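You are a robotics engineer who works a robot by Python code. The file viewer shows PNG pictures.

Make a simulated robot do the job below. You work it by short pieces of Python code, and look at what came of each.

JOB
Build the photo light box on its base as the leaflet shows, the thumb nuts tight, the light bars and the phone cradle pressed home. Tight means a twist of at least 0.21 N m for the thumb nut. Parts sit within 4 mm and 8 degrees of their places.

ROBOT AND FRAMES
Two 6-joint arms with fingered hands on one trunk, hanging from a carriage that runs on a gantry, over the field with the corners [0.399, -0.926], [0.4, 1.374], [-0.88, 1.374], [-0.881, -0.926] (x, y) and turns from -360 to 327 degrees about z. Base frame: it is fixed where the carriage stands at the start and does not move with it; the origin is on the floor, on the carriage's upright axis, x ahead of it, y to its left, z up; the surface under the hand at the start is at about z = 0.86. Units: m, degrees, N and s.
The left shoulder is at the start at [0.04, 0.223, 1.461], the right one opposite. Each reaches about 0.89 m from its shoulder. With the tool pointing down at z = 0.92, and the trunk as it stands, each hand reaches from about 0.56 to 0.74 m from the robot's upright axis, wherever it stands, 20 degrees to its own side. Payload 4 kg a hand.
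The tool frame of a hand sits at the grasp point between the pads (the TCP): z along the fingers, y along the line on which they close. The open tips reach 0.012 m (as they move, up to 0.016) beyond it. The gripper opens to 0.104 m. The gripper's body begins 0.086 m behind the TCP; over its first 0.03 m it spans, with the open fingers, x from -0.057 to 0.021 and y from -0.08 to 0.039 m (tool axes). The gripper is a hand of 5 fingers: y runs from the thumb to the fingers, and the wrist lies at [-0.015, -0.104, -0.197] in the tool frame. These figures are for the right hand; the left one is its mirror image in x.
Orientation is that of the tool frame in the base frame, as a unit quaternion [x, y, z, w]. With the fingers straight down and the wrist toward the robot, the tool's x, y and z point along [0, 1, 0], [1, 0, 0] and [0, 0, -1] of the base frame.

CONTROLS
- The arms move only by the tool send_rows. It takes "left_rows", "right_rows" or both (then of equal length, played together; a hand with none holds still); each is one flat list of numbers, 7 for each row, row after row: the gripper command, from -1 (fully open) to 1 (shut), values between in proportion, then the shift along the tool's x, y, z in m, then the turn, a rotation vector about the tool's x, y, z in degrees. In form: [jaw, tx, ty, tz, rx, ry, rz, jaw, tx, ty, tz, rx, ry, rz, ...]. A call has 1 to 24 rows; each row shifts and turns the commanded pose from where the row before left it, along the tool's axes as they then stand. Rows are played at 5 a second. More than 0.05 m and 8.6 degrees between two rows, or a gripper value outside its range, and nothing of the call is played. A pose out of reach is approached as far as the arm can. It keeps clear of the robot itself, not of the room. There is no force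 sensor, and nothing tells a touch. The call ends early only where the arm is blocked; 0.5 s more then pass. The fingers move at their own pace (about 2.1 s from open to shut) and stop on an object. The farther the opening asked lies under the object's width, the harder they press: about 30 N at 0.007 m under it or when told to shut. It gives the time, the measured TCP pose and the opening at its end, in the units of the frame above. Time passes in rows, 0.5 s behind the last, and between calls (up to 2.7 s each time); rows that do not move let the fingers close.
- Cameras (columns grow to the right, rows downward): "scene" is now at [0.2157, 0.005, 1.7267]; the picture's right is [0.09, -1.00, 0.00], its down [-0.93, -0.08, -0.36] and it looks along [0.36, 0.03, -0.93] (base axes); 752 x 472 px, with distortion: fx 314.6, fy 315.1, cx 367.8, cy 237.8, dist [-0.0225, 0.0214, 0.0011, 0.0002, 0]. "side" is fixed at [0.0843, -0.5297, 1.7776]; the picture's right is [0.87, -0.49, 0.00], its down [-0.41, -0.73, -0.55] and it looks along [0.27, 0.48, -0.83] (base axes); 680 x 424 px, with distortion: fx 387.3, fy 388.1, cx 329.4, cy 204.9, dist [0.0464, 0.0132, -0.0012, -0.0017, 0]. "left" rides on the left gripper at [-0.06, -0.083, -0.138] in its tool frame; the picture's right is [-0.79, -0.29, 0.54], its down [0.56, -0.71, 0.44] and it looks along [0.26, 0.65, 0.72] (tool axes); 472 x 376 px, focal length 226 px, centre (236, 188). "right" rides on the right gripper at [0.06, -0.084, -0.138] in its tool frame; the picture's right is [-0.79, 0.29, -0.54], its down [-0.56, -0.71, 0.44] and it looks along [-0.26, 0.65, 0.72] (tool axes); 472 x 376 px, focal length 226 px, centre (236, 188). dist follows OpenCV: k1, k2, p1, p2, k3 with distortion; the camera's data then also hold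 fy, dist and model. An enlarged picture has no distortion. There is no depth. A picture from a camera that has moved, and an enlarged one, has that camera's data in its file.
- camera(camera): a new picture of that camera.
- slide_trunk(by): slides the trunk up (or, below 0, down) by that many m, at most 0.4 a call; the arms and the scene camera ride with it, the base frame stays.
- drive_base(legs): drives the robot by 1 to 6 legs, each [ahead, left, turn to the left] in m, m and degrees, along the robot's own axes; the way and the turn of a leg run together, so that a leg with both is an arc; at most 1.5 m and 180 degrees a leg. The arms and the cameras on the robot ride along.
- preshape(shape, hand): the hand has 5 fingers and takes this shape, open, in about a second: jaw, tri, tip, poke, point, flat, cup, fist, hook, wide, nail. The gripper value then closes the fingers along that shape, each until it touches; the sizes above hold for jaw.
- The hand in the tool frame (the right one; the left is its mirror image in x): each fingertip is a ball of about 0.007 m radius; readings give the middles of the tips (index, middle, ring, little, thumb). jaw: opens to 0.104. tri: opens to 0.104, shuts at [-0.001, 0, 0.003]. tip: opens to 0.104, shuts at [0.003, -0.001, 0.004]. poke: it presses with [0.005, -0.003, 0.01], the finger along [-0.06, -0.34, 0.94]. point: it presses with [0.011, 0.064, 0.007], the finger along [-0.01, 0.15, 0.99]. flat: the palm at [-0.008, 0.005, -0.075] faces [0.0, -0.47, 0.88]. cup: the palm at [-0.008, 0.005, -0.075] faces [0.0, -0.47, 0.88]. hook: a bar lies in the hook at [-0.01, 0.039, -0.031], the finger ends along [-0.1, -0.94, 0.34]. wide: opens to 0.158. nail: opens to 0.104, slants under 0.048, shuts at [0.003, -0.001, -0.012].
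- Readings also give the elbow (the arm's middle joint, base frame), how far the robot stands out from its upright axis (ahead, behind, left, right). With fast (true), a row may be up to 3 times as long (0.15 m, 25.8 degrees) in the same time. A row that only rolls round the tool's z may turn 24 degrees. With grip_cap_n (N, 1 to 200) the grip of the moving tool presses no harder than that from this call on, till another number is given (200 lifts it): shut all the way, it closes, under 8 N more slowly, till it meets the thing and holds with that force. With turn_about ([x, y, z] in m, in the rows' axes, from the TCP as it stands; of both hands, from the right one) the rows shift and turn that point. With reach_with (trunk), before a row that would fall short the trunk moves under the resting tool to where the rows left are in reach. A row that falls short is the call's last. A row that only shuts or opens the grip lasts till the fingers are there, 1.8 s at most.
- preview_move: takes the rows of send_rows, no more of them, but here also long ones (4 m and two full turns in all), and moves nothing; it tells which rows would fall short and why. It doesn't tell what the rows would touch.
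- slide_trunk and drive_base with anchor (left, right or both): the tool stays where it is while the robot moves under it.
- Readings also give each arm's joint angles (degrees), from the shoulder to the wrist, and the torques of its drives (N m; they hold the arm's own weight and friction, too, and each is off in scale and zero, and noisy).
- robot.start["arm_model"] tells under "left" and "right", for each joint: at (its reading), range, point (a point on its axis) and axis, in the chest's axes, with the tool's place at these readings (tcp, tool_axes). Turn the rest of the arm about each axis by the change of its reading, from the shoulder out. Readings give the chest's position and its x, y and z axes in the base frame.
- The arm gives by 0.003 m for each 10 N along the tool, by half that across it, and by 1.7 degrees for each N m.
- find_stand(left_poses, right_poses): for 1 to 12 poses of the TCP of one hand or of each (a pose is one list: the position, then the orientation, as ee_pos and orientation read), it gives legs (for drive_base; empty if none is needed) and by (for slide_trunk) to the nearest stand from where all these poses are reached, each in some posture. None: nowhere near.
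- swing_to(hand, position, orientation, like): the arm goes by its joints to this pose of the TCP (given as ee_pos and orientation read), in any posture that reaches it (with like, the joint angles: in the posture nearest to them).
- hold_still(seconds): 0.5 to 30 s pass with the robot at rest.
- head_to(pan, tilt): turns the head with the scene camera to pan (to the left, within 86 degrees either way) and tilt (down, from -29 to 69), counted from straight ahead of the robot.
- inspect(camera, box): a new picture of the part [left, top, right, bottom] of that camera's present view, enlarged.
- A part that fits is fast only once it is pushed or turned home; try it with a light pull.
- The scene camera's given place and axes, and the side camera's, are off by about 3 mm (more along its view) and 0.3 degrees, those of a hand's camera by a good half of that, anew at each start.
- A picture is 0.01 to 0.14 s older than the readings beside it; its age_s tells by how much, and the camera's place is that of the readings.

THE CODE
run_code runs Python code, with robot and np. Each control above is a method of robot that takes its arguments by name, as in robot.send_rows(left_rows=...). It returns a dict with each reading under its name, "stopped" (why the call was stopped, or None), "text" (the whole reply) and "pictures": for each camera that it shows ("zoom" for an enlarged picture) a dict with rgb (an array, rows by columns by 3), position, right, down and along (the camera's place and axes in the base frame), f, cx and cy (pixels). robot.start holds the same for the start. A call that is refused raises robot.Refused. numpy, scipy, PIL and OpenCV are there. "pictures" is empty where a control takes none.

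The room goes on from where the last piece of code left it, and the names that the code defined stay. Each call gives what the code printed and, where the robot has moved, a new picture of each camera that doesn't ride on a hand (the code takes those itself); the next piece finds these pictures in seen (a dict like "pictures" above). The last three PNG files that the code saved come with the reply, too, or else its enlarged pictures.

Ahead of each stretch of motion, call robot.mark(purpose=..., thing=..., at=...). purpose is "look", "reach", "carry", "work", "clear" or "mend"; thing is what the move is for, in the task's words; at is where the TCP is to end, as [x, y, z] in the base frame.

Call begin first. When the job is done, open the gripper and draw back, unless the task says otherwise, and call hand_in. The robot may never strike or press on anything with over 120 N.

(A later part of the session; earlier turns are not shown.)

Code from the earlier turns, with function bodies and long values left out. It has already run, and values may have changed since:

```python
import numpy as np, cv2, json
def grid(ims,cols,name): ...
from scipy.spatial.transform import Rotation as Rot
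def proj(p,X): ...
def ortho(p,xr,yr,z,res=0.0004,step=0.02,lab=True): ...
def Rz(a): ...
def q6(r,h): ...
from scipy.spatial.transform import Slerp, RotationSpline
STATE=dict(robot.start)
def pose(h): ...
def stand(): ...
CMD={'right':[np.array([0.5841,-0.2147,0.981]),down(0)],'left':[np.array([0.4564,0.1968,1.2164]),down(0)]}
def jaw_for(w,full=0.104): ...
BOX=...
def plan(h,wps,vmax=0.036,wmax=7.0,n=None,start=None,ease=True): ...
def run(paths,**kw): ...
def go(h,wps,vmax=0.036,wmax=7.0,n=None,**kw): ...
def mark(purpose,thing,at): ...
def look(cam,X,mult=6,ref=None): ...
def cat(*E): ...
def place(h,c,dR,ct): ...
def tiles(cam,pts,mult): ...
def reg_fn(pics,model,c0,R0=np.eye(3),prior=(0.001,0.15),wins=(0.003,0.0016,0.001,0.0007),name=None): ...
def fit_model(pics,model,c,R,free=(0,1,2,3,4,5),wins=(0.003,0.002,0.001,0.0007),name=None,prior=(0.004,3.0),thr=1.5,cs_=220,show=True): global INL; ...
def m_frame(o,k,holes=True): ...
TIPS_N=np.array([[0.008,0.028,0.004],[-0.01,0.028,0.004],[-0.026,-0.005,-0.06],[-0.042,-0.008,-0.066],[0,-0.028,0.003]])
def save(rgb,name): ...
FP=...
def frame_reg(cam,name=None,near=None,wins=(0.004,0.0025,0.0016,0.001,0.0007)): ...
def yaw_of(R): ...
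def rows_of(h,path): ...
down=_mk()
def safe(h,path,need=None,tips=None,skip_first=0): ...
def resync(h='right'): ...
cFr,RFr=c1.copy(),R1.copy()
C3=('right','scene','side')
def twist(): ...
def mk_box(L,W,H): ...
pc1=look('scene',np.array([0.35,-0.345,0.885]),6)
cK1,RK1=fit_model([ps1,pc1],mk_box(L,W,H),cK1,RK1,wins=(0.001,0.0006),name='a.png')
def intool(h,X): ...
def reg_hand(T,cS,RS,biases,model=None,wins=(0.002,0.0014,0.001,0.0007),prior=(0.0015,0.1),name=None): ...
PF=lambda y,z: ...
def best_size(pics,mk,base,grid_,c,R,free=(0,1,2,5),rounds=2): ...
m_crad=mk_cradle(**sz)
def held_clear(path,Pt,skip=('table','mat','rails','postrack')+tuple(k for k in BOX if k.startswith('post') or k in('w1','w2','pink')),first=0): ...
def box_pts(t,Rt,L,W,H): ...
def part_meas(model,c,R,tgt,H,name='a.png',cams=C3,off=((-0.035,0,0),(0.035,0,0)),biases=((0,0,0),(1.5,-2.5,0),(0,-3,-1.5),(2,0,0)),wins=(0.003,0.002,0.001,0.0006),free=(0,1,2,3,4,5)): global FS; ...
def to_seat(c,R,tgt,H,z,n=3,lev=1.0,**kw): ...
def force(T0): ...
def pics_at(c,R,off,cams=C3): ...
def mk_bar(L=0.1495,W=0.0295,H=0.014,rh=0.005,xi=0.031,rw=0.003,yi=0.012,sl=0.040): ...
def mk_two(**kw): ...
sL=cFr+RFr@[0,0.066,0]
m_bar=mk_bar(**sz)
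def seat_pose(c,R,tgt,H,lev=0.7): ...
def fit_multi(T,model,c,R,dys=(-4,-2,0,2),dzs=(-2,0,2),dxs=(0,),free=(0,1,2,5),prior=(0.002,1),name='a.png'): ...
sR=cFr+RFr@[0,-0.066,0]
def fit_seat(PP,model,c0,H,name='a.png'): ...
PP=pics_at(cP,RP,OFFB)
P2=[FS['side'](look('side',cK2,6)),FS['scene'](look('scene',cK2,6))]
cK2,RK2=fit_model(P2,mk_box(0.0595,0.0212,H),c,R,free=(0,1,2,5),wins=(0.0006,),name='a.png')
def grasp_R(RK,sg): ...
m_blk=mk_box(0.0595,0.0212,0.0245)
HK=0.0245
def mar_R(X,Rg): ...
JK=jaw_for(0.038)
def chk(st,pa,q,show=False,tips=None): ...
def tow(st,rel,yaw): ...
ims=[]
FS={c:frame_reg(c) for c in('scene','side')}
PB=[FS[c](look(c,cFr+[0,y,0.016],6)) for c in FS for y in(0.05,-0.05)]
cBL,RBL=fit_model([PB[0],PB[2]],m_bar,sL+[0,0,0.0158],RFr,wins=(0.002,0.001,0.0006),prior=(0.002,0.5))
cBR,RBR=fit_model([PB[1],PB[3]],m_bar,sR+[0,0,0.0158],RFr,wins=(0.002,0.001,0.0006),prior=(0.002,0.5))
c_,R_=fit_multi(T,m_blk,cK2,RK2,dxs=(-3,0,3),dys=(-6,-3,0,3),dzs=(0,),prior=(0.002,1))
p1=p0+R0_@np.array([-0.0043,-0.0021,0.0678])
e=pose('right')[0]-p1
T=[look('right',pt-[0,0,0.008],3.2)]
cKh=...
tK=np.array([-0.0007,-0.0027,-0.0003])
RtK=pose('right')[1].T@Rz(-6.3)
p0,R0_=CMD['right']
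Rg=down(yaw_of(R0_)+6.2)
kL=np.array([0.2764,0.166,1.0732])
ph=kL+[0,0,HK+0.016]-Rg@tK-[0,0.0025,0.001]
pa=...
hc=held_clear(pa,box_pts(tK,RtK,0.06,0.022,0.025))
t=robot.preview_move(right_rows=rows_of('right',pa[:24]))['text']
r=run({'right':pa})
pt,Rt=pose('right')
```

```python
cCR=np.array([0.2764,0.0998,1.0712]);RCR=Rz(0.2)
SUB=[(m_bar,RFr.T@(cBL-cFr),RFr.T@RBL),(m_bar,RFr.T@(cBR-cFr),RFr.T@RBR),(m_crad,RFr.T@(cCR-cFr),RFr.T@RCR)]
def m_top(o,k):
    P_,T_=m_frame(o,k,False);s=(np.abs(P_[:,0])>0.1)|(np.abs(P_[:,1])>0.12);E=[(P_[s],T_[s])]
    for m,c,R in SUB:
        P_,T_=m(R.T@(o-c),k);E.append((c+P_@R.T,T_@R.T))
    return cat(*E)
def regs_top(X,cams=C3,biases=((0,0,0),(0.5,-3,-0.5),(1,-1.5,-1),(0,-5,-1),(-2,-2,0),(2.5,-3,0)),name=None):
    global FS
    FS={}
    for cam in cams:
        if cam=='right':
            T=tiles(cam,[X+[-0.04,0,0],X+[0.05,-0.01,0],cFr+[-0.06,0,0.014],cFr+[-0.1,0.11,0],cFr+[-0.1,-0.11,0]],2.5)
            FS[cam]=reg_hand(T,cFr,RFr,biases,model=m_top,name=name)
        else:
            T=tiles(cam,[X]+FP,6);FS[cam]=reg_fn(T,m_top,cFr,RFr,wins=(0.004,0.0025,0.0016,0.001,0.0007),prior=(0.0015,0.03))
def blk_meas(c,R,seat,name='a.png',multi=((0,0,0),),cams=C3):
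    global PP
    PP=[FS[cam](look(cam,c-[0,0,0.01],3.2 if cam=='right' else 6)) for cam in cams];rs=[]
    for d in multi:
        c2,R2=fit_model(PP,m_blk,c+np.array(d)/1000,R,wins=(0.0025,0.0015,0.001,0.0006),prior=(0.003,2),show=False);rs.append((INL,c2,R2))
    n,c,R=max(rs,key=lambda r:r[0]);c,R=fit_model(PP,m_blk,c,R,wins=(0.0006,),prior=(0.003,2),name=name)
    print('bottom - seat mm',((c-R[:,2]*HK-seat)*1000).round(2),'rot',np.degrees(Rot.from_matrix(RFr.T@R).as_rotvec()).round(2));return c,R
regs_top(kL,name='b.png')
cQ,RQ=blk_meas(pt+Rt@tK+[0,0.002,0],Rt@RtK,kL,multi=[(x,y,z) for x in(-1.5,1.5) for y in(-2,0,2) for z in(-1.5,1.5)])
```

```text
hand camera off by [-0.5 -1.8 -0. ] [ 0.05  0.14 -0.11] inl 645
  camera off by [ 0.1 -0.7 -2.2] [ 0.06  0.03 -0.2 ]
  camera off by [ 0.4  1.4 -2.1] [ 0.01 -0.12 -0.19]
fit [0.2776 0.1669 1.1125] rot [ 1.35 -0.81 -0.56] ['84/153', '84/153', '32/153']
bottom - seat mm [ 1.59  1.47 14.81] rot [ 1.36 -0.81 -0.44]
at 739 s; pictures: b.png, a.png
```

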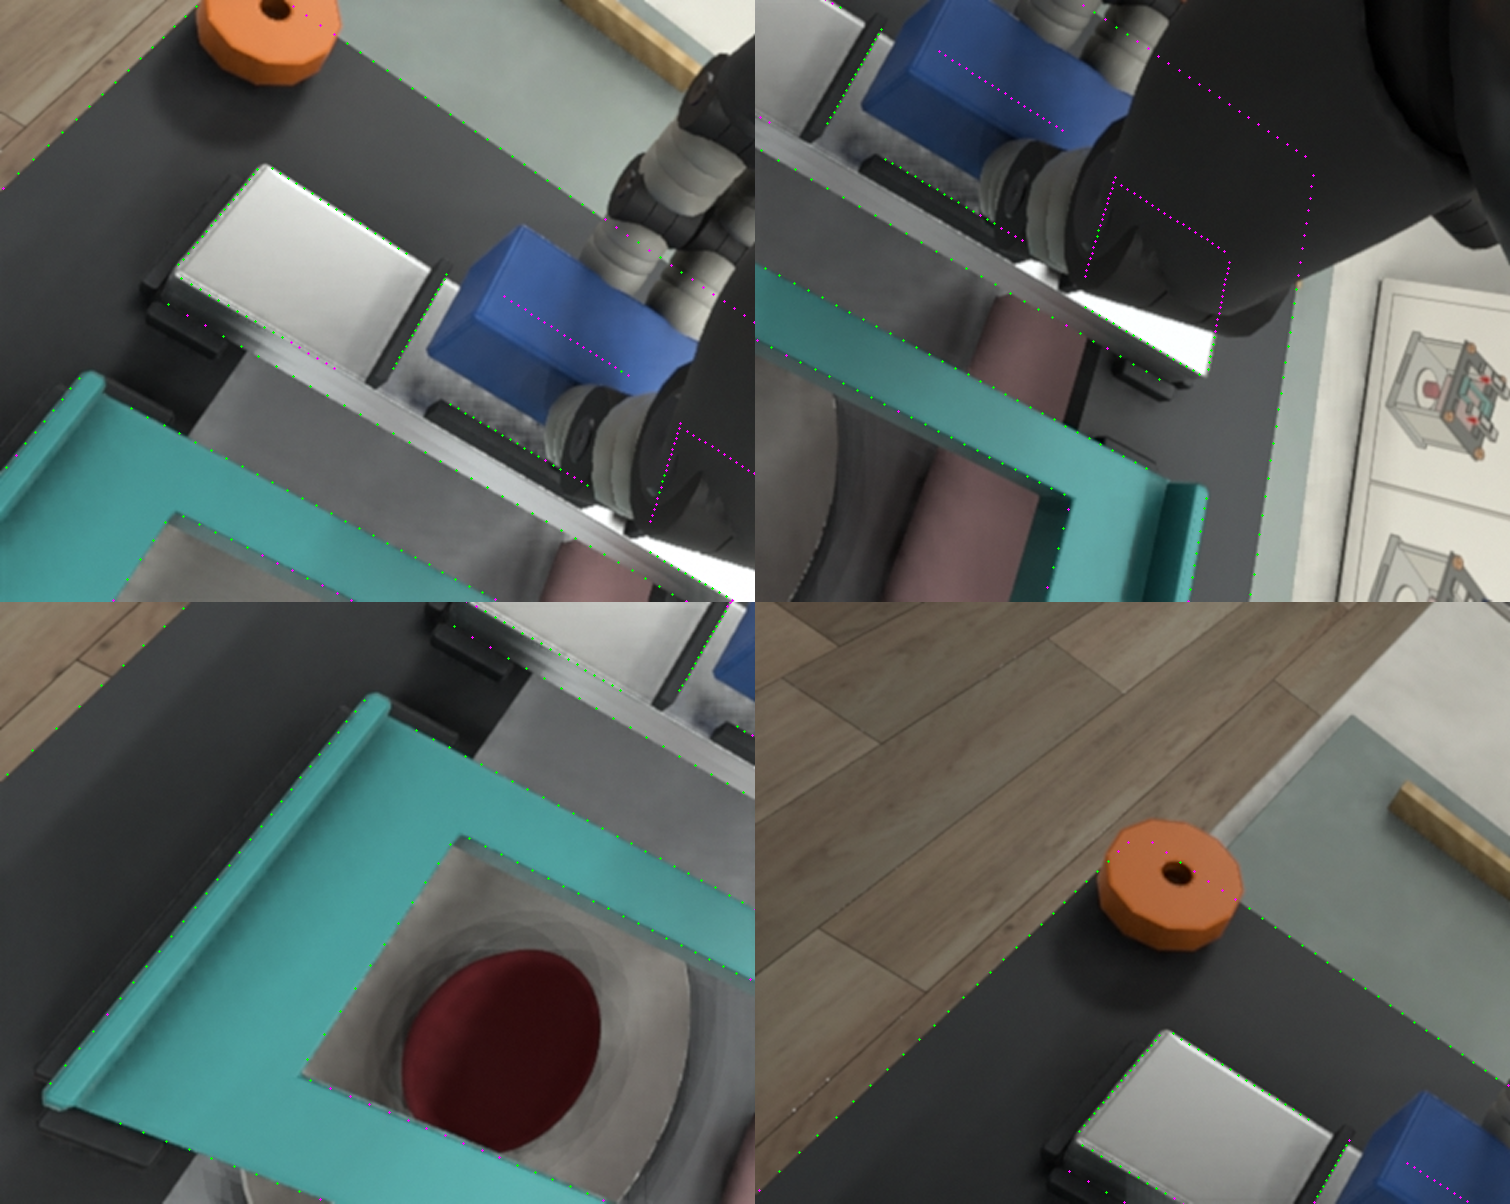

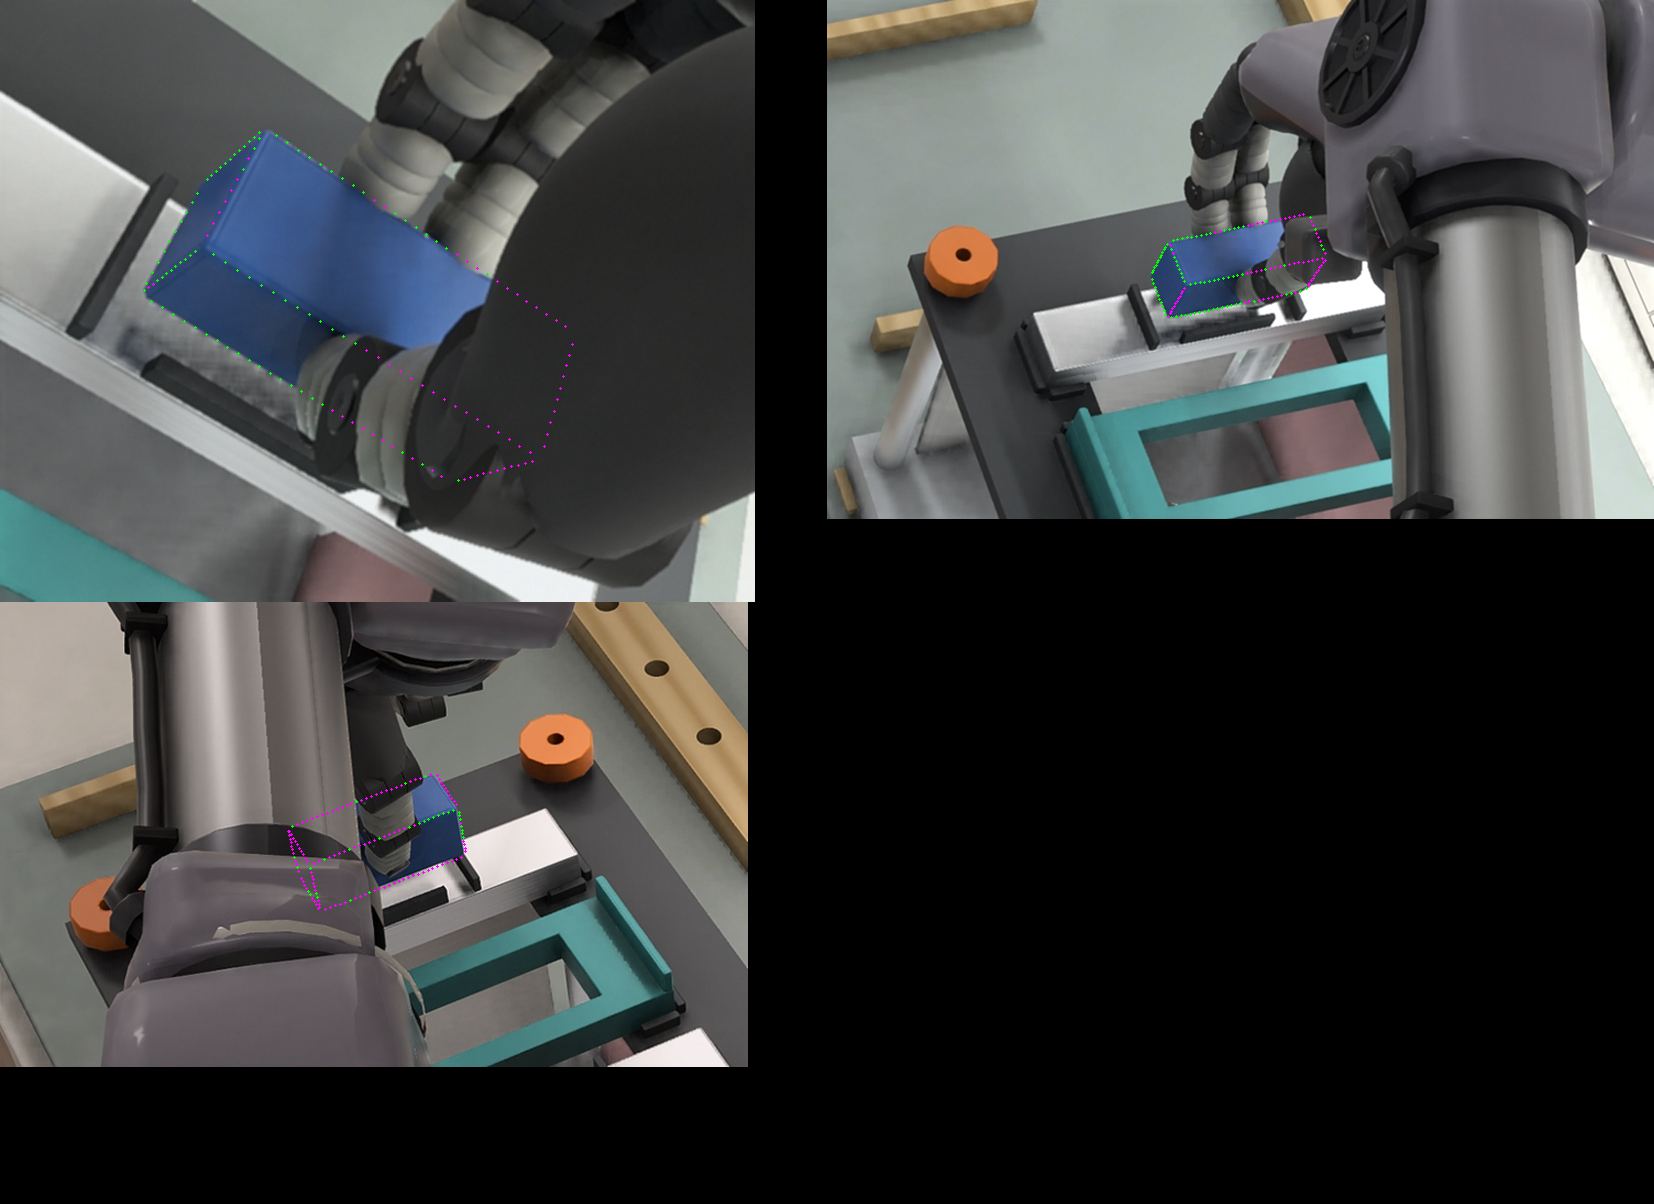

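```python
mkb=lambda L,W,H:mk_box(L,W,H)
sz,c_,R_=best_size(PP,mkb,dict(L=0.0595,W=0.0212,H=0.0245),{'L':[0.057,0.0575,0.058,0.0585,0.059,0.0595],'W':[0.020,0.0205,0.021,0.0215],'H':[0.023,0.0235,0.024,0.0245,0.025]},cQ,RQ,free=(0,1,2,3,4,5));print(sz)
sz2,_,_=best_size(P2,mkb,dict(L=0.0595,W=0.0212,H=0.0245),{'L':[0.057,0.0575,0.058,0.0585,0.059,0.0595,0.06],'W':[0.020,0.0205,0.021,0.0215],'H':[0.023,0.0235,0.024,0.0245,0.025]},cK2,RK2);print(sz2)
```

```text
L [(57.0, np.float64(0.48)), (57.5, np.float64(0.47)), (58.0, np.float64(0.49)), (58.5, np.float64(0.48)), (59.0, np.float64(0.47)), (59.5, np.float64(0.47))]
W [(20.0, np.float64(0.44)), (20.5, np.float64(0.49)), (21.0, np.float64(0.46)), (21.5, np.float64(0.45))]
H [(23.0, np.float64(0.48)), (23.5, np.float64(0.5)), (24.0, np.float64(0.49)), (24.5, np.float64(0.49)), (25.0, np.float64(0.48))]
{'L': 0.058, 'W': 0.0205, 'H': 0.0235}
L [(57.0, np.float64(0.81)), (57.5, np.float64(0.79)), (58.0, np.float64(0.83)), (58.5, np.float64(0.84)), (59.0, np.float64(0.9)), (59.5, np.float64(0.91)), (60.0, np.float64(0.86))]
W [(20.0, np.float64(0.58)), (20.5, np.float64(0.67)), (21.0, np.float64(0.92)), (21.5, np.float64(0.85))]
H [(23.0, np.float64(0.79)), (23.5, np.float64(0.84)), (24.0, np.float64(0.88)), (24.5, np.float64(0.92)), (25.0, np.float64(0.9))]
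{'L': 0.0595, 'W': 0.021, 'H': 0.0245}
at 739 s; pictures: none, as the robot has not moved
```

```python
m_blk=mk_box(0.059,0.0209,0.0242);HK=0.0242
cQ,RQ=blk_meas(cQ,RQ,kL,name=None)
def to_pt(c,R,H,tg,n=3,lev=0.8,run_=True):
    b=c-R[:,2]*H;dR=Rot.from_rotvec(Rot.from_matrix(RFr@R.T).as_rotvec()*[lev,lev,1]).as_matrix();w=place('right',b,dR,tg)
    if not run_:return w
    go('right',[w],n=n);return tg+dR@(c-b),dR@R
mark('carry','blue block',CMD['right'][0]-[0.001,0.001,0.015]);cE,RE=to_pt(cQ,RQ,HK,kL+[0,0,0.0088])
regs_top(kL);cQ,RQ=blk_meas(cE,RE,kL,multi=[(x,y,0) for x in(-1,1) for y in(-1,1)]);T0=np.array(STATE['right_joint torques'])
```

```text
fit [0.2773 0.1667 1.1127] rot [ 1.12 -0.64 -0.49] ['87/153', '89/153', '35/153']
bottom - seat mm [ 1.18  1.18 15.26] rot [ 1.12 -0.64 -0.37]
right tcp [0.2749 0.1658 1.1064] err mm [0.2 0.4 0.4] deg [-0.02 -0.4   0.17] open 0.0173 q [ 51.9   2.   38.   16.  -56.5 -25.2] t 740.2
  hand camera off by [-0.2 -1.  -0. ] [-0.02  0.1  -0.16] inl 609
  camera off by [ 0.5 -0.5 -2.2] [ 0.06  0.01 -0.2 ]
  camera off by [ 0.3  1.2 -1.8] [ 0.01 -0.11 -0.18]
fit [0.2761 0.165  1.1073] rot [-0.12 -0.51 -0.19] ['87/153', '96/153', '37/153']
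bottom - seat mm [-0.13 -1.08  9.91] rot [-0.11 -0.51 -0.08]
at 740 s; pictures: scene, side, a.png
```

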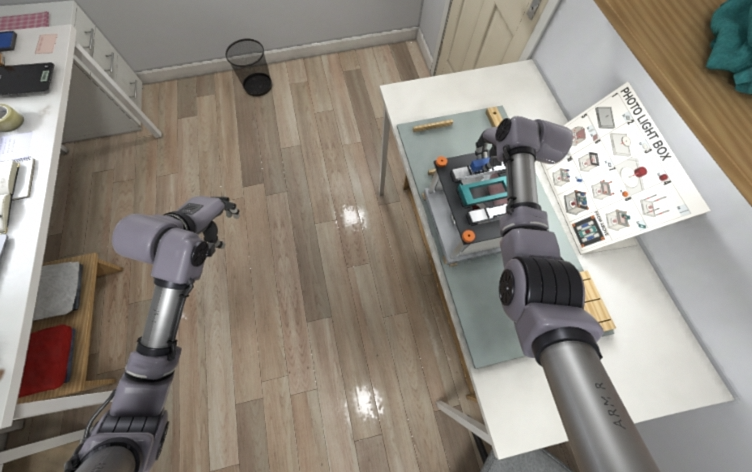

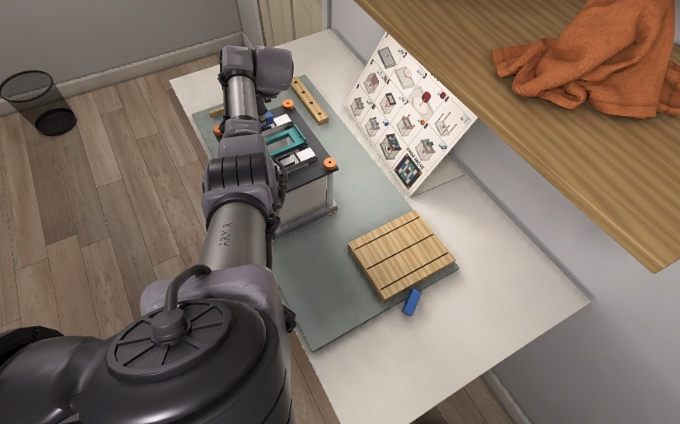

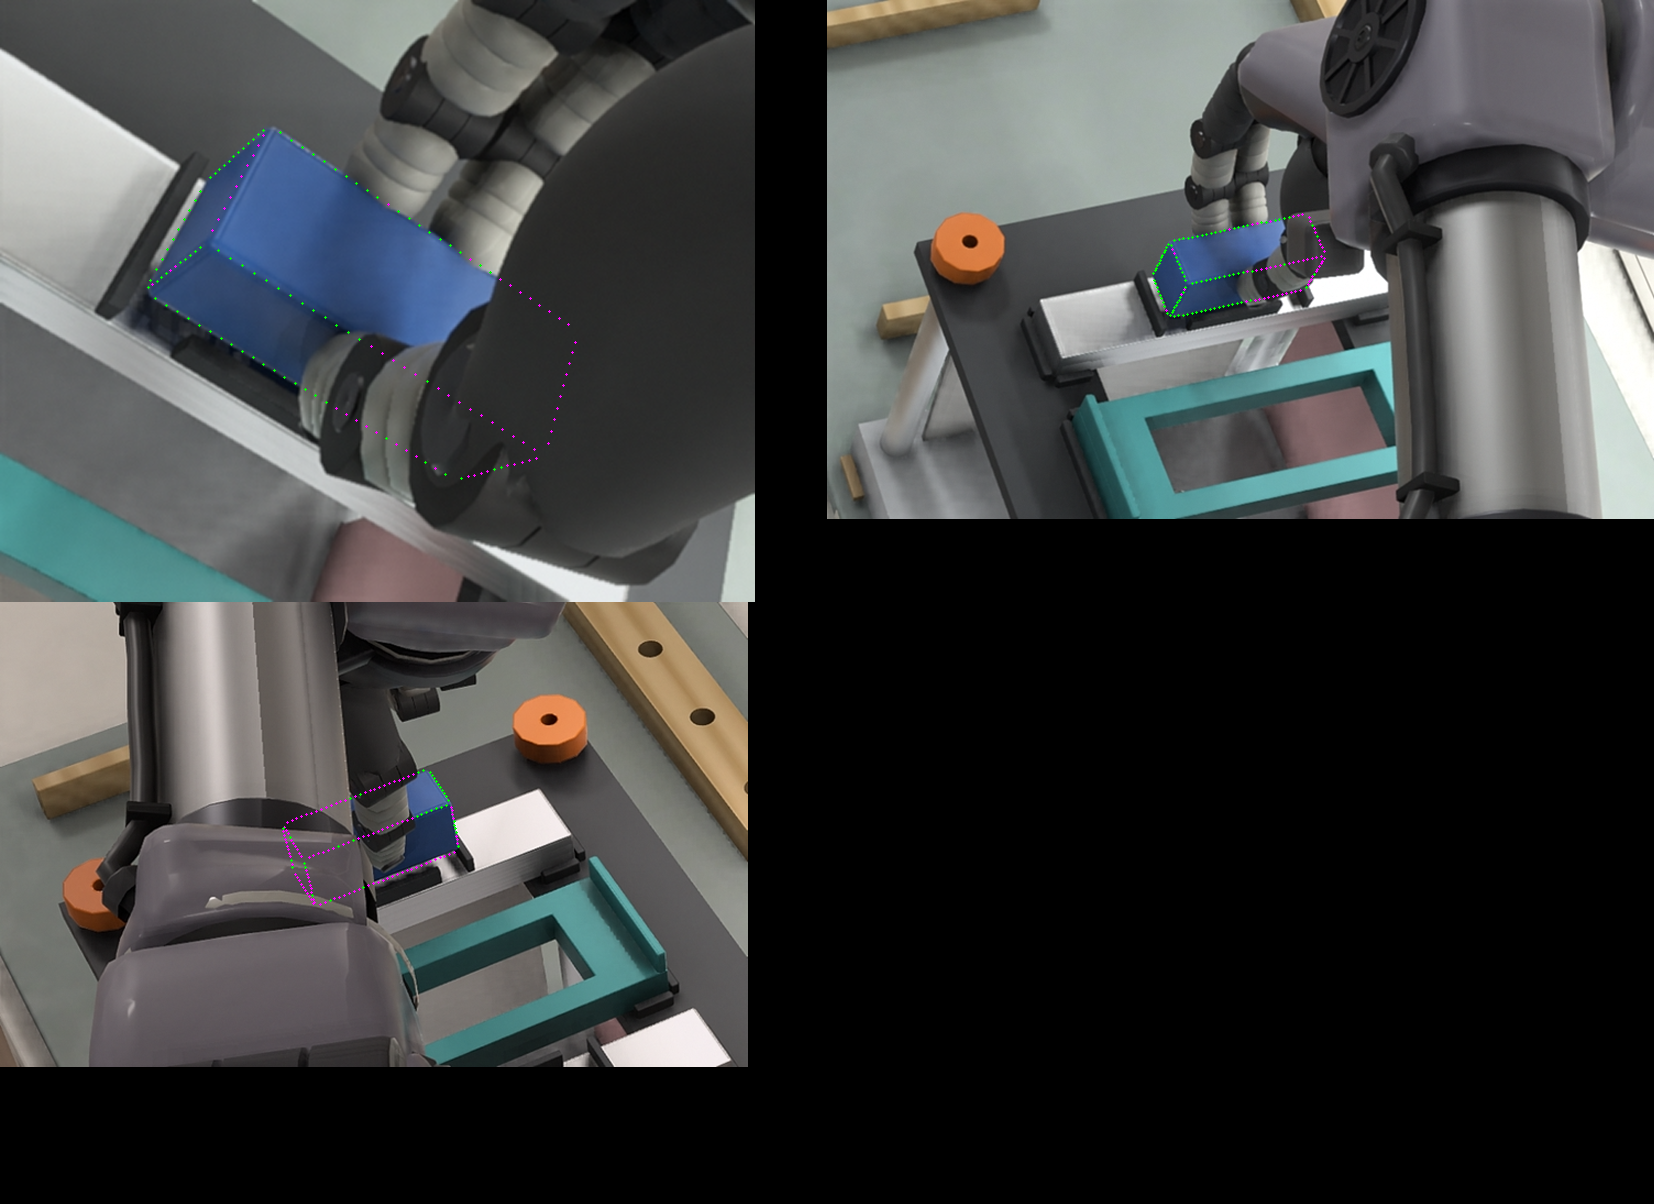

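```python
pS,RSe=to_pt(cQ,RQ,HK,kL+[0,-0.0003,0],run_=False,lev=0.5)
pa=[(pS+[0,0,z/1000],RSe,1.0) for z in(8.8,7,4.5,2,0,-0.5)]
mark('carry','blue block',pS);r=run({'right':pa});print(STATE['right_joint torques'],STATE['right_fingertips']);force(T0)
regs_top(kL);cQ,RQ=blk_meas(kL+[0,0,HK],RFr,kL,multi=[(x,y,z) for x in(-1,1) for y in(-1,1) for z in(0,3,6)])
```

```text
right tcp [0.2757 0.1665 1.0963] err mm [0.8 0.4 0.7] deg [ 0.14 -0.08 -0.03] open 0.0173 q [ 53.2   2.2  33.7  17.2 -53.7 -26.4] t 741.5
[20.84, 0.12, -0.13, 7.79, -0.44, 0.77, 0.0] [[0.0068, 0.0155, 0.0047], [-0.0102, 0.0143, 0.003], [-0.0265, -0.0038, -0.0648], [-0.0428, -0.007, -0.0713], [-0.0001, -0.0174, 0.0031]]
force [-0.2  1.2 -1.1] twist -0.045 +- 0.076
  hand camera off by [ 0.6 -2.9 -0.4] [ 0.13  0.24 -0.05] inl 575
  camera off by [ 0.2 -0.7 -2. ] [ 0.07  0.04 -0.19]
  camera off by [ 0.5  1.6 -2.2] [ 0.   -0.1  -0.17]
fit [0.2762 0.1661 1.097 ] rot [-0.66 -0.61 -0.59] ['71/153', '97/153', '38/153']
bottom - seat mm [ 0.02 -0.21 -0.37] rot [-0.66 -0.61 -0.47]
at 742 s; pictures: scene, side, a.png
```

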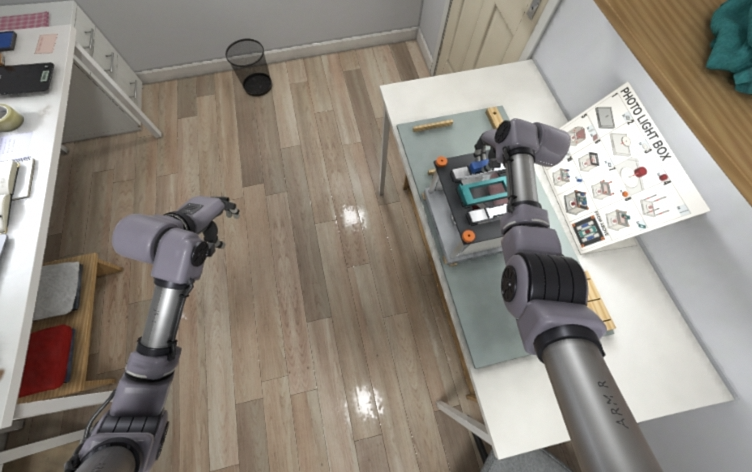

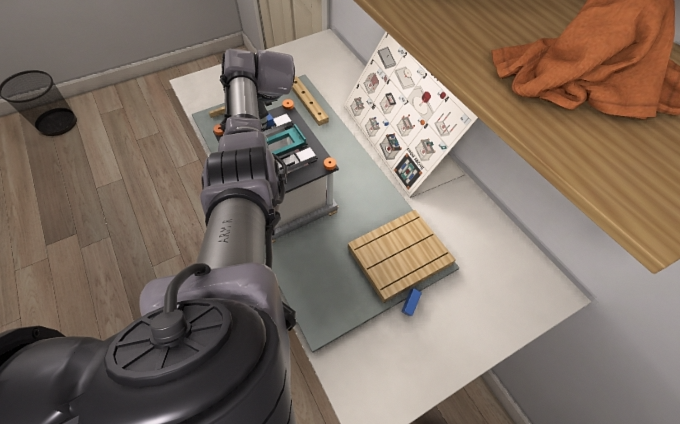

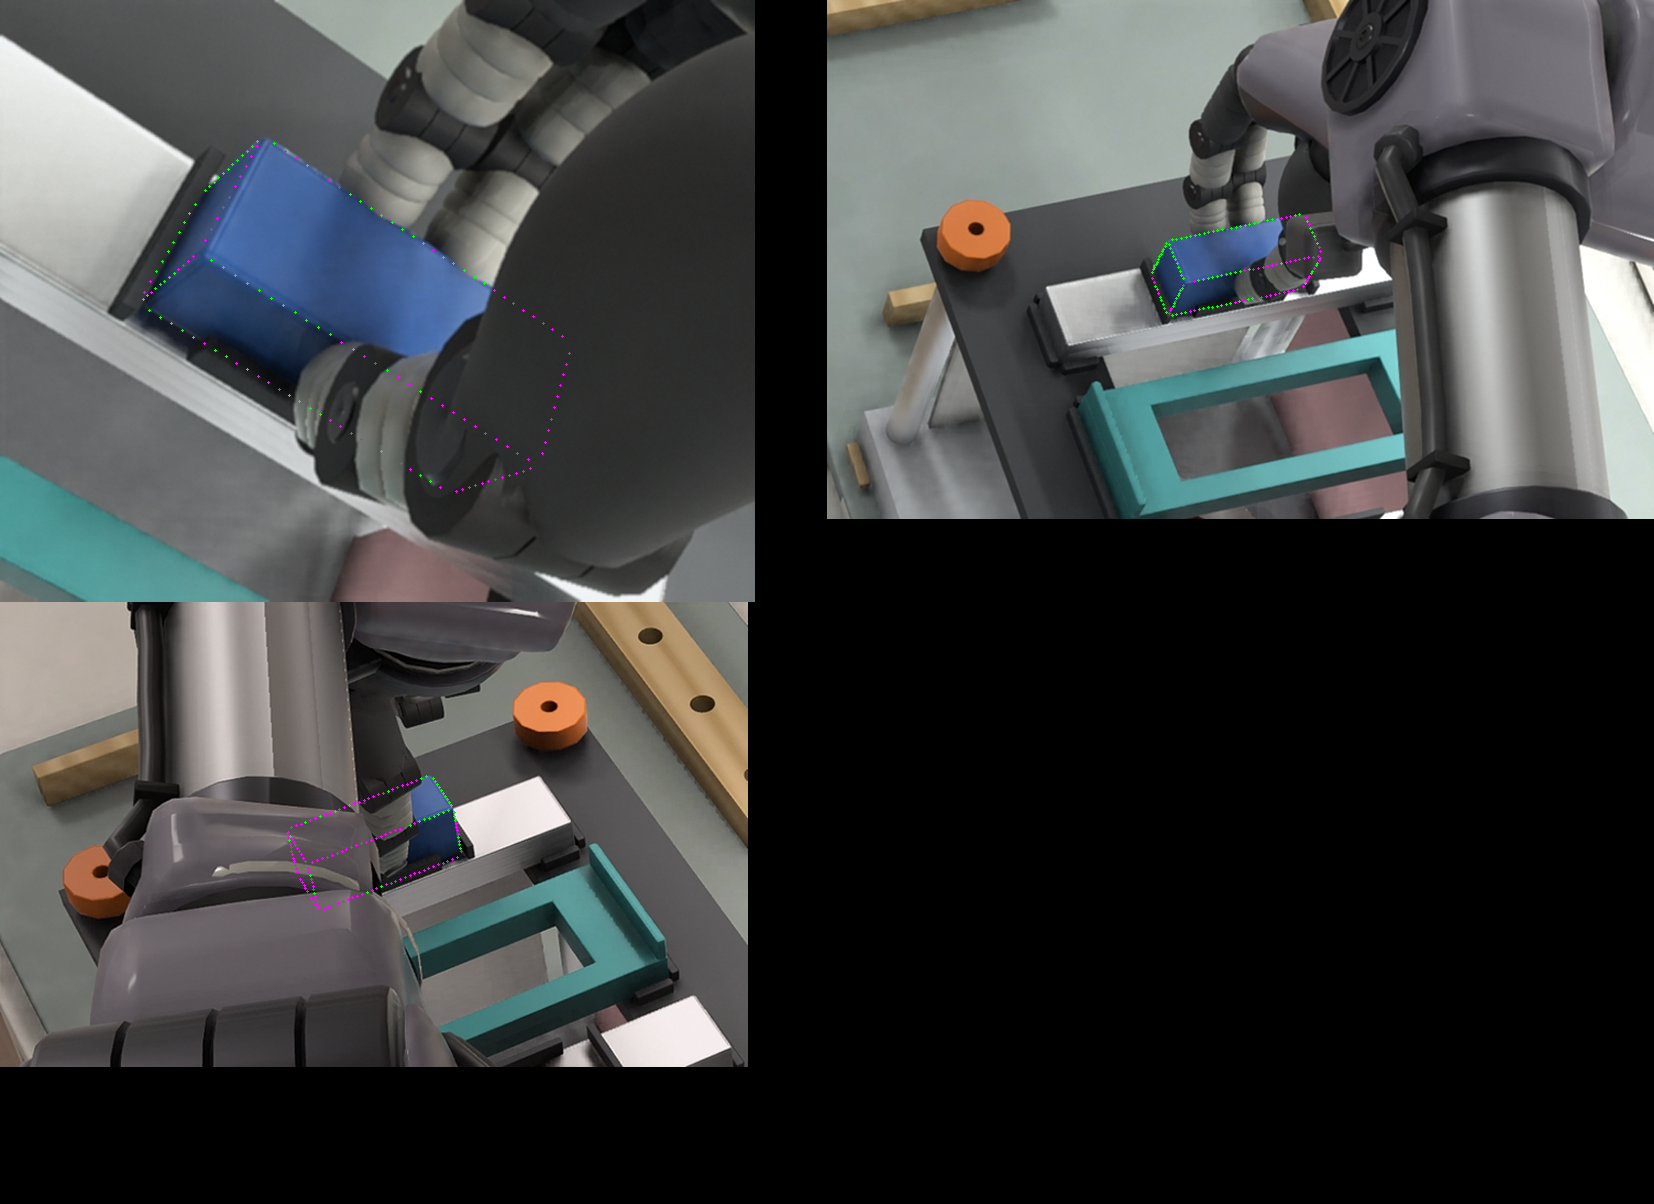

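```python
ps1n=look('side',cK1,6)
cK1n,RK1n=fit_model([ps1n,pc1],m_blk,cK1,RK1,wins=(0.002,0.001,0.0006),prior=(0.002,2),name='a.png')
save(ortho(ps1n,(0.34,0.47),(-0.40,-0.29),0.901,res=0.0002,step=0.01),'b.png')
RgK=grasp_R(RK1n,1);XK=cK1n-RK1n[:,2]*0.001-RK1n[:,0]*0.008;hk=XK+RK1n[:,2]*0.04;st=stand()
pN=pS+[0,0,0.0003];JK1=jaw_for(0.033);best=[]
RgK0=down(yaw_of(RgK))
def blend(Ra,Rb,u):return Slerp([0,1],Rot.from_matrix([Ra,Rb]))(u).as_matrix()
for via,u in(([0.36,-0.25,1.02],0.55),([0.37,-0.2,1.0],0.5),([0.37,-0.2,1.0],0.8),([0.38,-0.22,0.98],0.6),([0.38,-0.22,0.98],0.9),([0.40,-0.2,1.0],0.8),([0.36,-0.18,0.99],0.7)):
    print(via,u);pa=plan('right',[(pN+[0,0,0.035],RSe),([0.30,-0.07,1.125],blend(RSe,RgK,0.2)),(via,blend(RSe,RgK,u)),(hk,RgK)],start=(pN,RSe,JK1),vmax=0.04);chk(st,pa,q6(STATE,'right'))
```

```text
fit [ 0.4062 -0.3498  0.893 ] rot [17.1  -5.87 34.89] ['100/153', '107/153']
[0.36, -0.25, 1.02] 0.55
  rows 22 margin 14 step 21.3 J5max -28 {'shelf': 0.082, 'leaf': 0.277, 'box': 0.032, 'rack': 0.032} [ -19.   52.   59.  130.  -57. -126.]
[0.37, -0.2, 1.0] 0.5
  rows 22 margin 14 step 15.7 J5max -39 {'shelf': 0.087, 'leaf': 0.24, 'box': 0.032, 'rack': 0.03} [ -19.   52.   59.  130.  -57. -126.]
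[0.37, -0.2, 1.0] 0.8
  rows 22 margin 14 step 15.5 J5max -44 {'shelf': 0.086, 'leaf': 0.246, 'box': 0.032, 'rack': 0.03} [ -19.   52.   59.  130.  -57. -126.]
[0.38, -0.22, 0.98] 0.6
  rows 22 margin 14 step 14.4 J5max -41 {'shelf': 0.087, 'leaf': 0.235, 'box': 0.032, 'rack': 0.029} [ -19.   52.   59.  130.  -57. -126.]
[0.38, -0.22, 0.98] 0.9
  rows 22 margin 14 step 16.3 J5max -45 {'shelf': 0.086, 'leaf': 0.241, 'box': 0.032, 'rack': 0.029} [ -19.   52.   59.  130.  -57. -126.]
[0.4, -0.2, 1.0] 0.8
  rows 22 margin 14 step 15.6 J5max -47 {'shelf': 0.08, 'leaf': 0.221, 'box': 0.032, 'rack': 0.03} [ -19.   52.   59.  130.  -57. -126.]
[0.36, -0.18, 0.99] 0.7
  rows 22 margin 14 step 13.6 J5max -44 {'shelf': 0.088, 'leaf': 0.241, 'box': 0.032, 'rack': 0.024} [ -19.   52.   59.  130.  -57. -126.]
at 742 s; pictures: a.png, b.png
```

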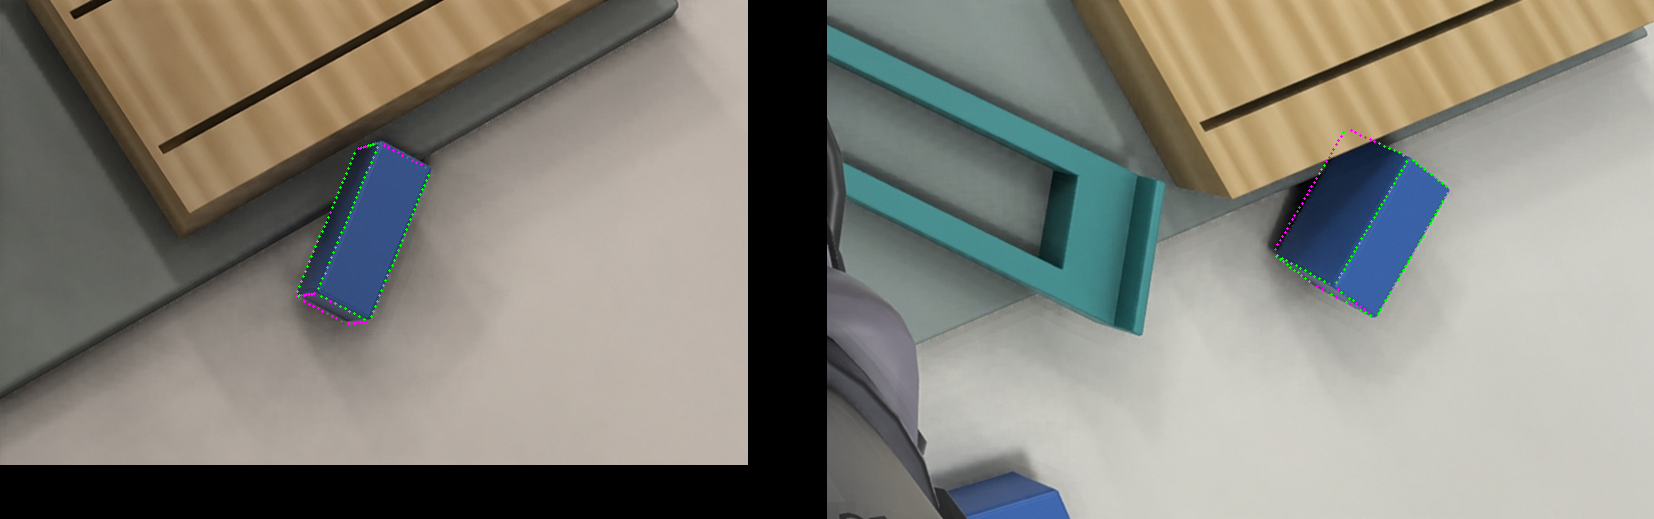

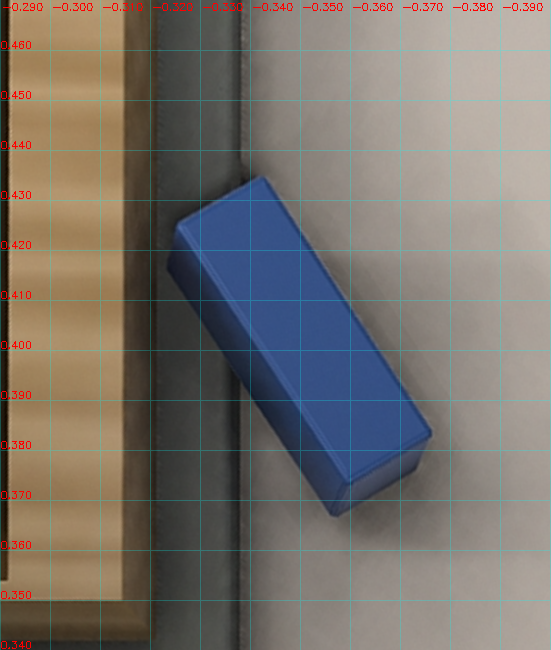

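```python
mark('work','blue block',pS);r=run({'right':[(pS+[-0.0002,-0.0003,-0.002],RSe,1.0),(pS+[-0.0003,-0.0005,-0.003],RSe,1.0),(pN,RSe,1.0),(pN,RSe,JK1)]})
assert np.array(STATE['right_fingertips'])[4,1]<-0.021,STATE['right_fingertips']
pa=plan('right',[(pN+[0,0,0.036],RSe),([0.30,-0.07,1.125],blend(RSe,RgK,0.2)),([0.375,-0.21,0.99],blend(RSe,RgK,0.6)),(hk,RgK)],vmax=0.038)
BOX['partKL']=([0.2465,0.155,1.073],[0.306,0.177,1.098])
safe('right',pa,skip_first=3,tips=TIPS_N);t=robot.preview_move(right_rows=rows_of('right',pa))['text'];print(t[:100]);assert t.startswith('every row')
mark('reach','blue block',XK);r=run({'right':pa});assert not r['stopped']
T=[look('right',cK1n-[0,0,0.01],3.5)]
c_,R_=fit_multi(T,m_blk,cK1n,RK1n,dxs=(-3,0,3),dys=(-3,0,3),dzs=(-2,1),free=(0,1,2,3,4,5),prior=(0.002,1));print((intool('right',c_)*1000).round(1),STATE['right_fingertips'])
print(np.degrees(Rot.from_matrix(grasp_R(R_,1).T@pose('right')[1]).as_rotvec()).round(1),(pose('right')[1].T@(cK1n-pose('right')[0])*1000).round(1))
```

```text
right tcp [0.2756 0.1664 1.0963] err mm [ 0.7  0.3 -0.1] deg [ 0.14 -0.08 -0.03] open 0.0336 q [ 53.2   2.2  33.8  17.2 -53.8 -26.4] t 743.5
23 rows, margin 25.3 step 13.3 {'shelf': (0.086, 'shelf', 'wmotor', 11), 'leaf': (0.238, 'leaf0', 'f1', 16), 'box': (0.022, 'partKL', 'f1', 4), 'low': (0.03, 'rack', 'f1', 21)} end [ -19.   52.   59.  130.  -57. -126.]
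every row is in reach
right fingertips at the last pose, as now bent (base frame): [[0.379, -0.351, 
right tcp [ 0.4001 -0.3653  0.9297] err mm [0.7 0.8 1. ] deg [ 0.24 -0.13 -0.08] open 0.0334 q [ -19.3   51.9   58.8  130.8  -57.2 -125.9] t 748.5
[(np.int64(116), [409.7, -355.8, 893.4]), (np.int64(106), [408.9, -349.3, 887.2]), (np.int64(86), [407.0, -350.4, 886.6]), (np.int64(80), [408.9, -352.1, 890.5])]
fit [ 0.4097 -0.3559  0.8935] rot [17.74 -5.61 35.01] ['113/153']
[-6.9 -6.5 38.8] [[0.0076, 0.0226, 0.0037], [-0.0099, 0.0242, 0.0041], [-0.0262, -0.0078, -0.0564], [-0.0427, -0.0103, -0.0618], [-0.0001, -0.0251, 0.0034]]
[ 0.6 -0.3  0.1] [-6.6 -0.6 39.7]
at 748 s; pictures: scene, side, a.png
```

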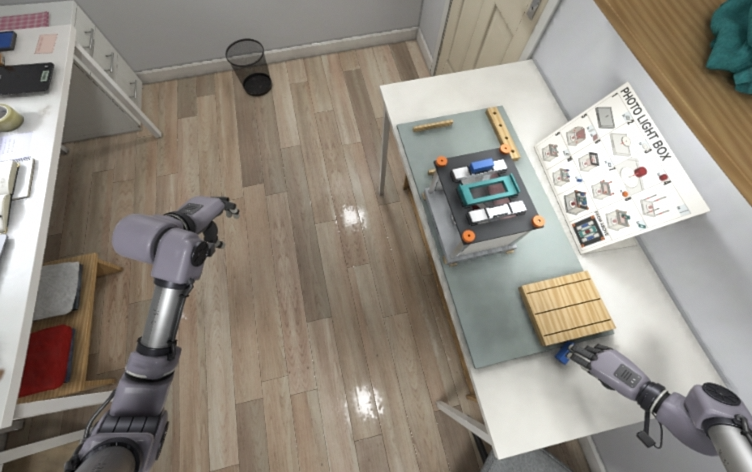

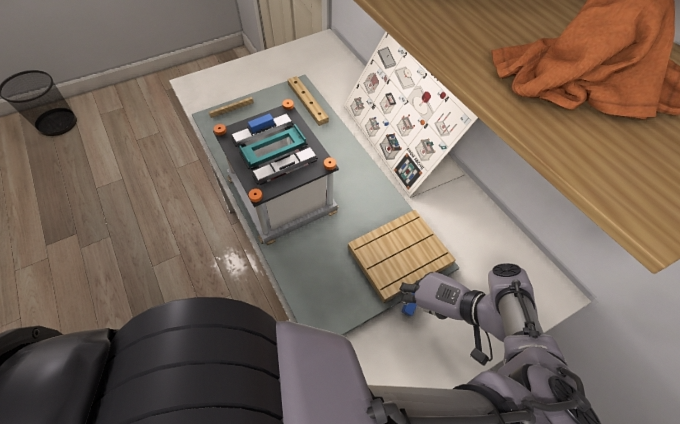

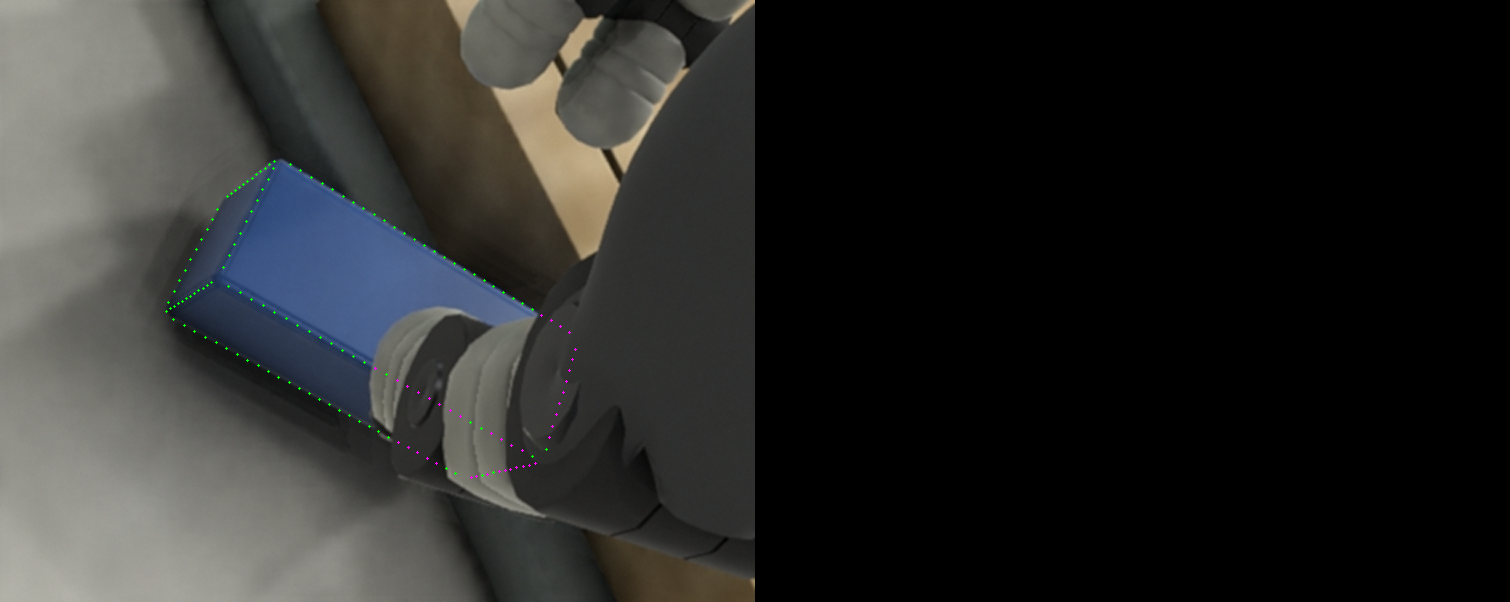

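```python
pt,Rt=pose('right');tips=np.array(STATE['right_fingertips'])[[0,1,4]];ims=[]
PV={}
for cam in('side','scene'):
    p=look(cam,pt-[0,0,0.015],6);PV[cam]=p;z=3.2;im=cv2.resize(p['rgb'],None,fx=z,fy=z,interpolation=cv2.INTER_CUBIC)
    for t in tips:
        X=pt+Rt@t;u,v=proj(p,X)[0]*z;r_=np.linalg.norm(proj(p,X+0.007*np.array(p['right']))[0]*z-[u,v]);cv2.circle(im,(int(u),int(v)),int(r_),(255,0,0),1,cv2.LINE_AA)
    for u,v in proj(p,cK1n+m_blk(RK1n.T@(p['position']-cK1n),0)[0]@RK1n.T)*z:cv2.circle(im,(int(u),int(v)),1,(0,255,0),-1)
    u,v=(proj(p,pt-[0,0,0.015])[0]*z).astype(int);ims.append(im[max(v-400,0):v+400,max(u-400,0):u+400])
grid(ims,2,'a.png')
```

```text
at 748 s; pictures: a.png
```

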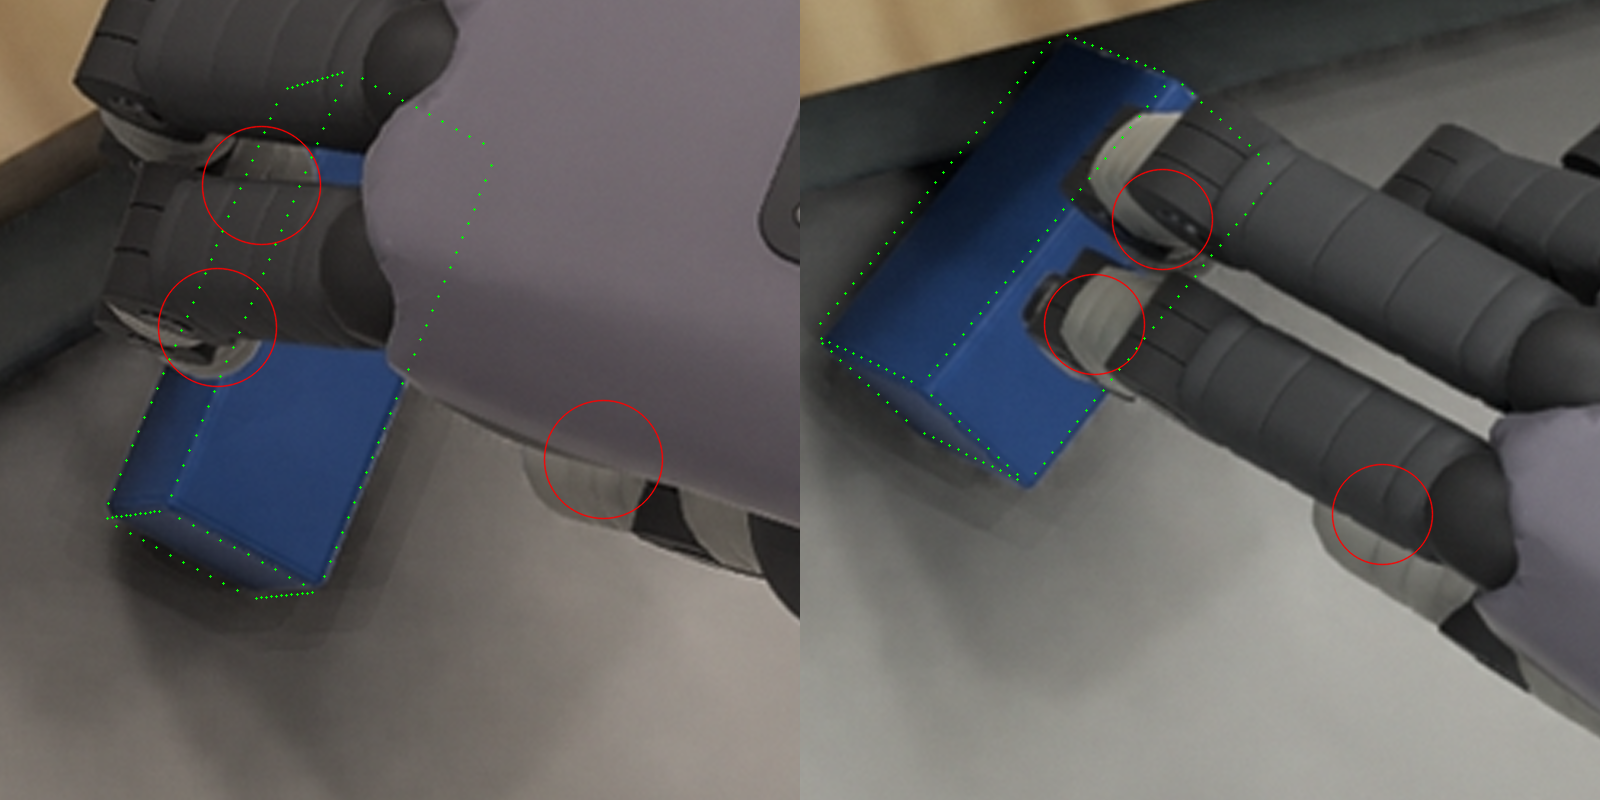

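```python
p0,R0_=CMD['right'];d=R0_@np.array([0.001,-0.0036,0.0]);p1=p0+d+R0_[:,2]*0.0403
pa=plan('right',[(p0+d+R0_[:,2]*0.015,R0_),(p1,R0_)],n=5);safe('right',pa,need={'low':0.0})
mark('reach','blue block',p1);r=run({'right':pa});e=pose('right')[0]-p1;assert np.linalg.norm(e)<0.0036,e
r=run({'right':[(p1,R0_,1.0)]},grip_cap_n=12)
pt,Rt=pose('right');T=[look('right',pt-[0,0,0.008],3.2)]
cKh,RKh=fit_multi(T,m_blk,c_,R_,dxs=(-2,0,2),dys=(-2,0,2),dzs=(-1.5,1.5),free=(0,1,2,3,4,5),prior=(0.002,1.5));print((intool('right',cKh)*1000).round(1),STATE['right_fingertips'])
print(np.degrees(Rot.from_matrix(grasp_R(RKh,1).T@pose('right')[1]).as_rotvec()).round(1))
grid([cv2.resize(look(c,pt-[0,0,0.01],6)['rgb'][90:350,220:480],None,fx=2.8,fy=2.8,interpolation=cv2.INTER_CUBIC) for c in('side','scene')],2,'b.png')
```

```text
5 rows, margin 34.4 step 5.7 {'shelf': (0.114, 'shelf', 'elbow', 0), 'leaf': (0.286, 'leaf0', 'knuck', 4), 'box': (0.3, 'box', 'f1', 4), 'low': (0.008, 'rack', 'f1', 4)} end [  -5.   45.   40.  121.  -65. -132.]
right tcp [ 0.4009 -0.3568  0.8893] err mm [-0.1  0.4  0.1] deg [ 0.21 -0.02 -0.07] open 0.0334 q [  -6.    44.8   41.2  121.7  -64.9 -131.7] t 749.7
right tcp [ 0.4011 -0.3568  0.8893] err mm [0.1 0.4 0.1] deg [-0.11 -0.1  -0.19] open 0.0183 q [  -6.1   44.9   41.4  121.6  -64.7 -131.5] t 751.2
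[(np.int64(81), [410.3, -353.0, 890.2]), (np.int64(80), [410.6, -354.2, 891.1]), (np.int64(79), [410.5, -353.3, 890.3]), (np.int64(78), [410.2, -352.7, 889.9])]
fit [ 0.4102 -0.3528  0.89  ] rot [15.95 -7.1  34.04] ['78/153']
[-10.2  -1.5   1.1] [[0.0068, 0.016, 0.0033], [-0.0101, 0.0165, 0.0037], [-0.0263, -0.0081, -0.0597], [-0.0422, -0.0101, -0.0648], [-0.0006, -0.0163, 0.0034]]
[-1.3  0.9 -0.5]
at 751 s; pictures: scene, side, a.png, b.png
```

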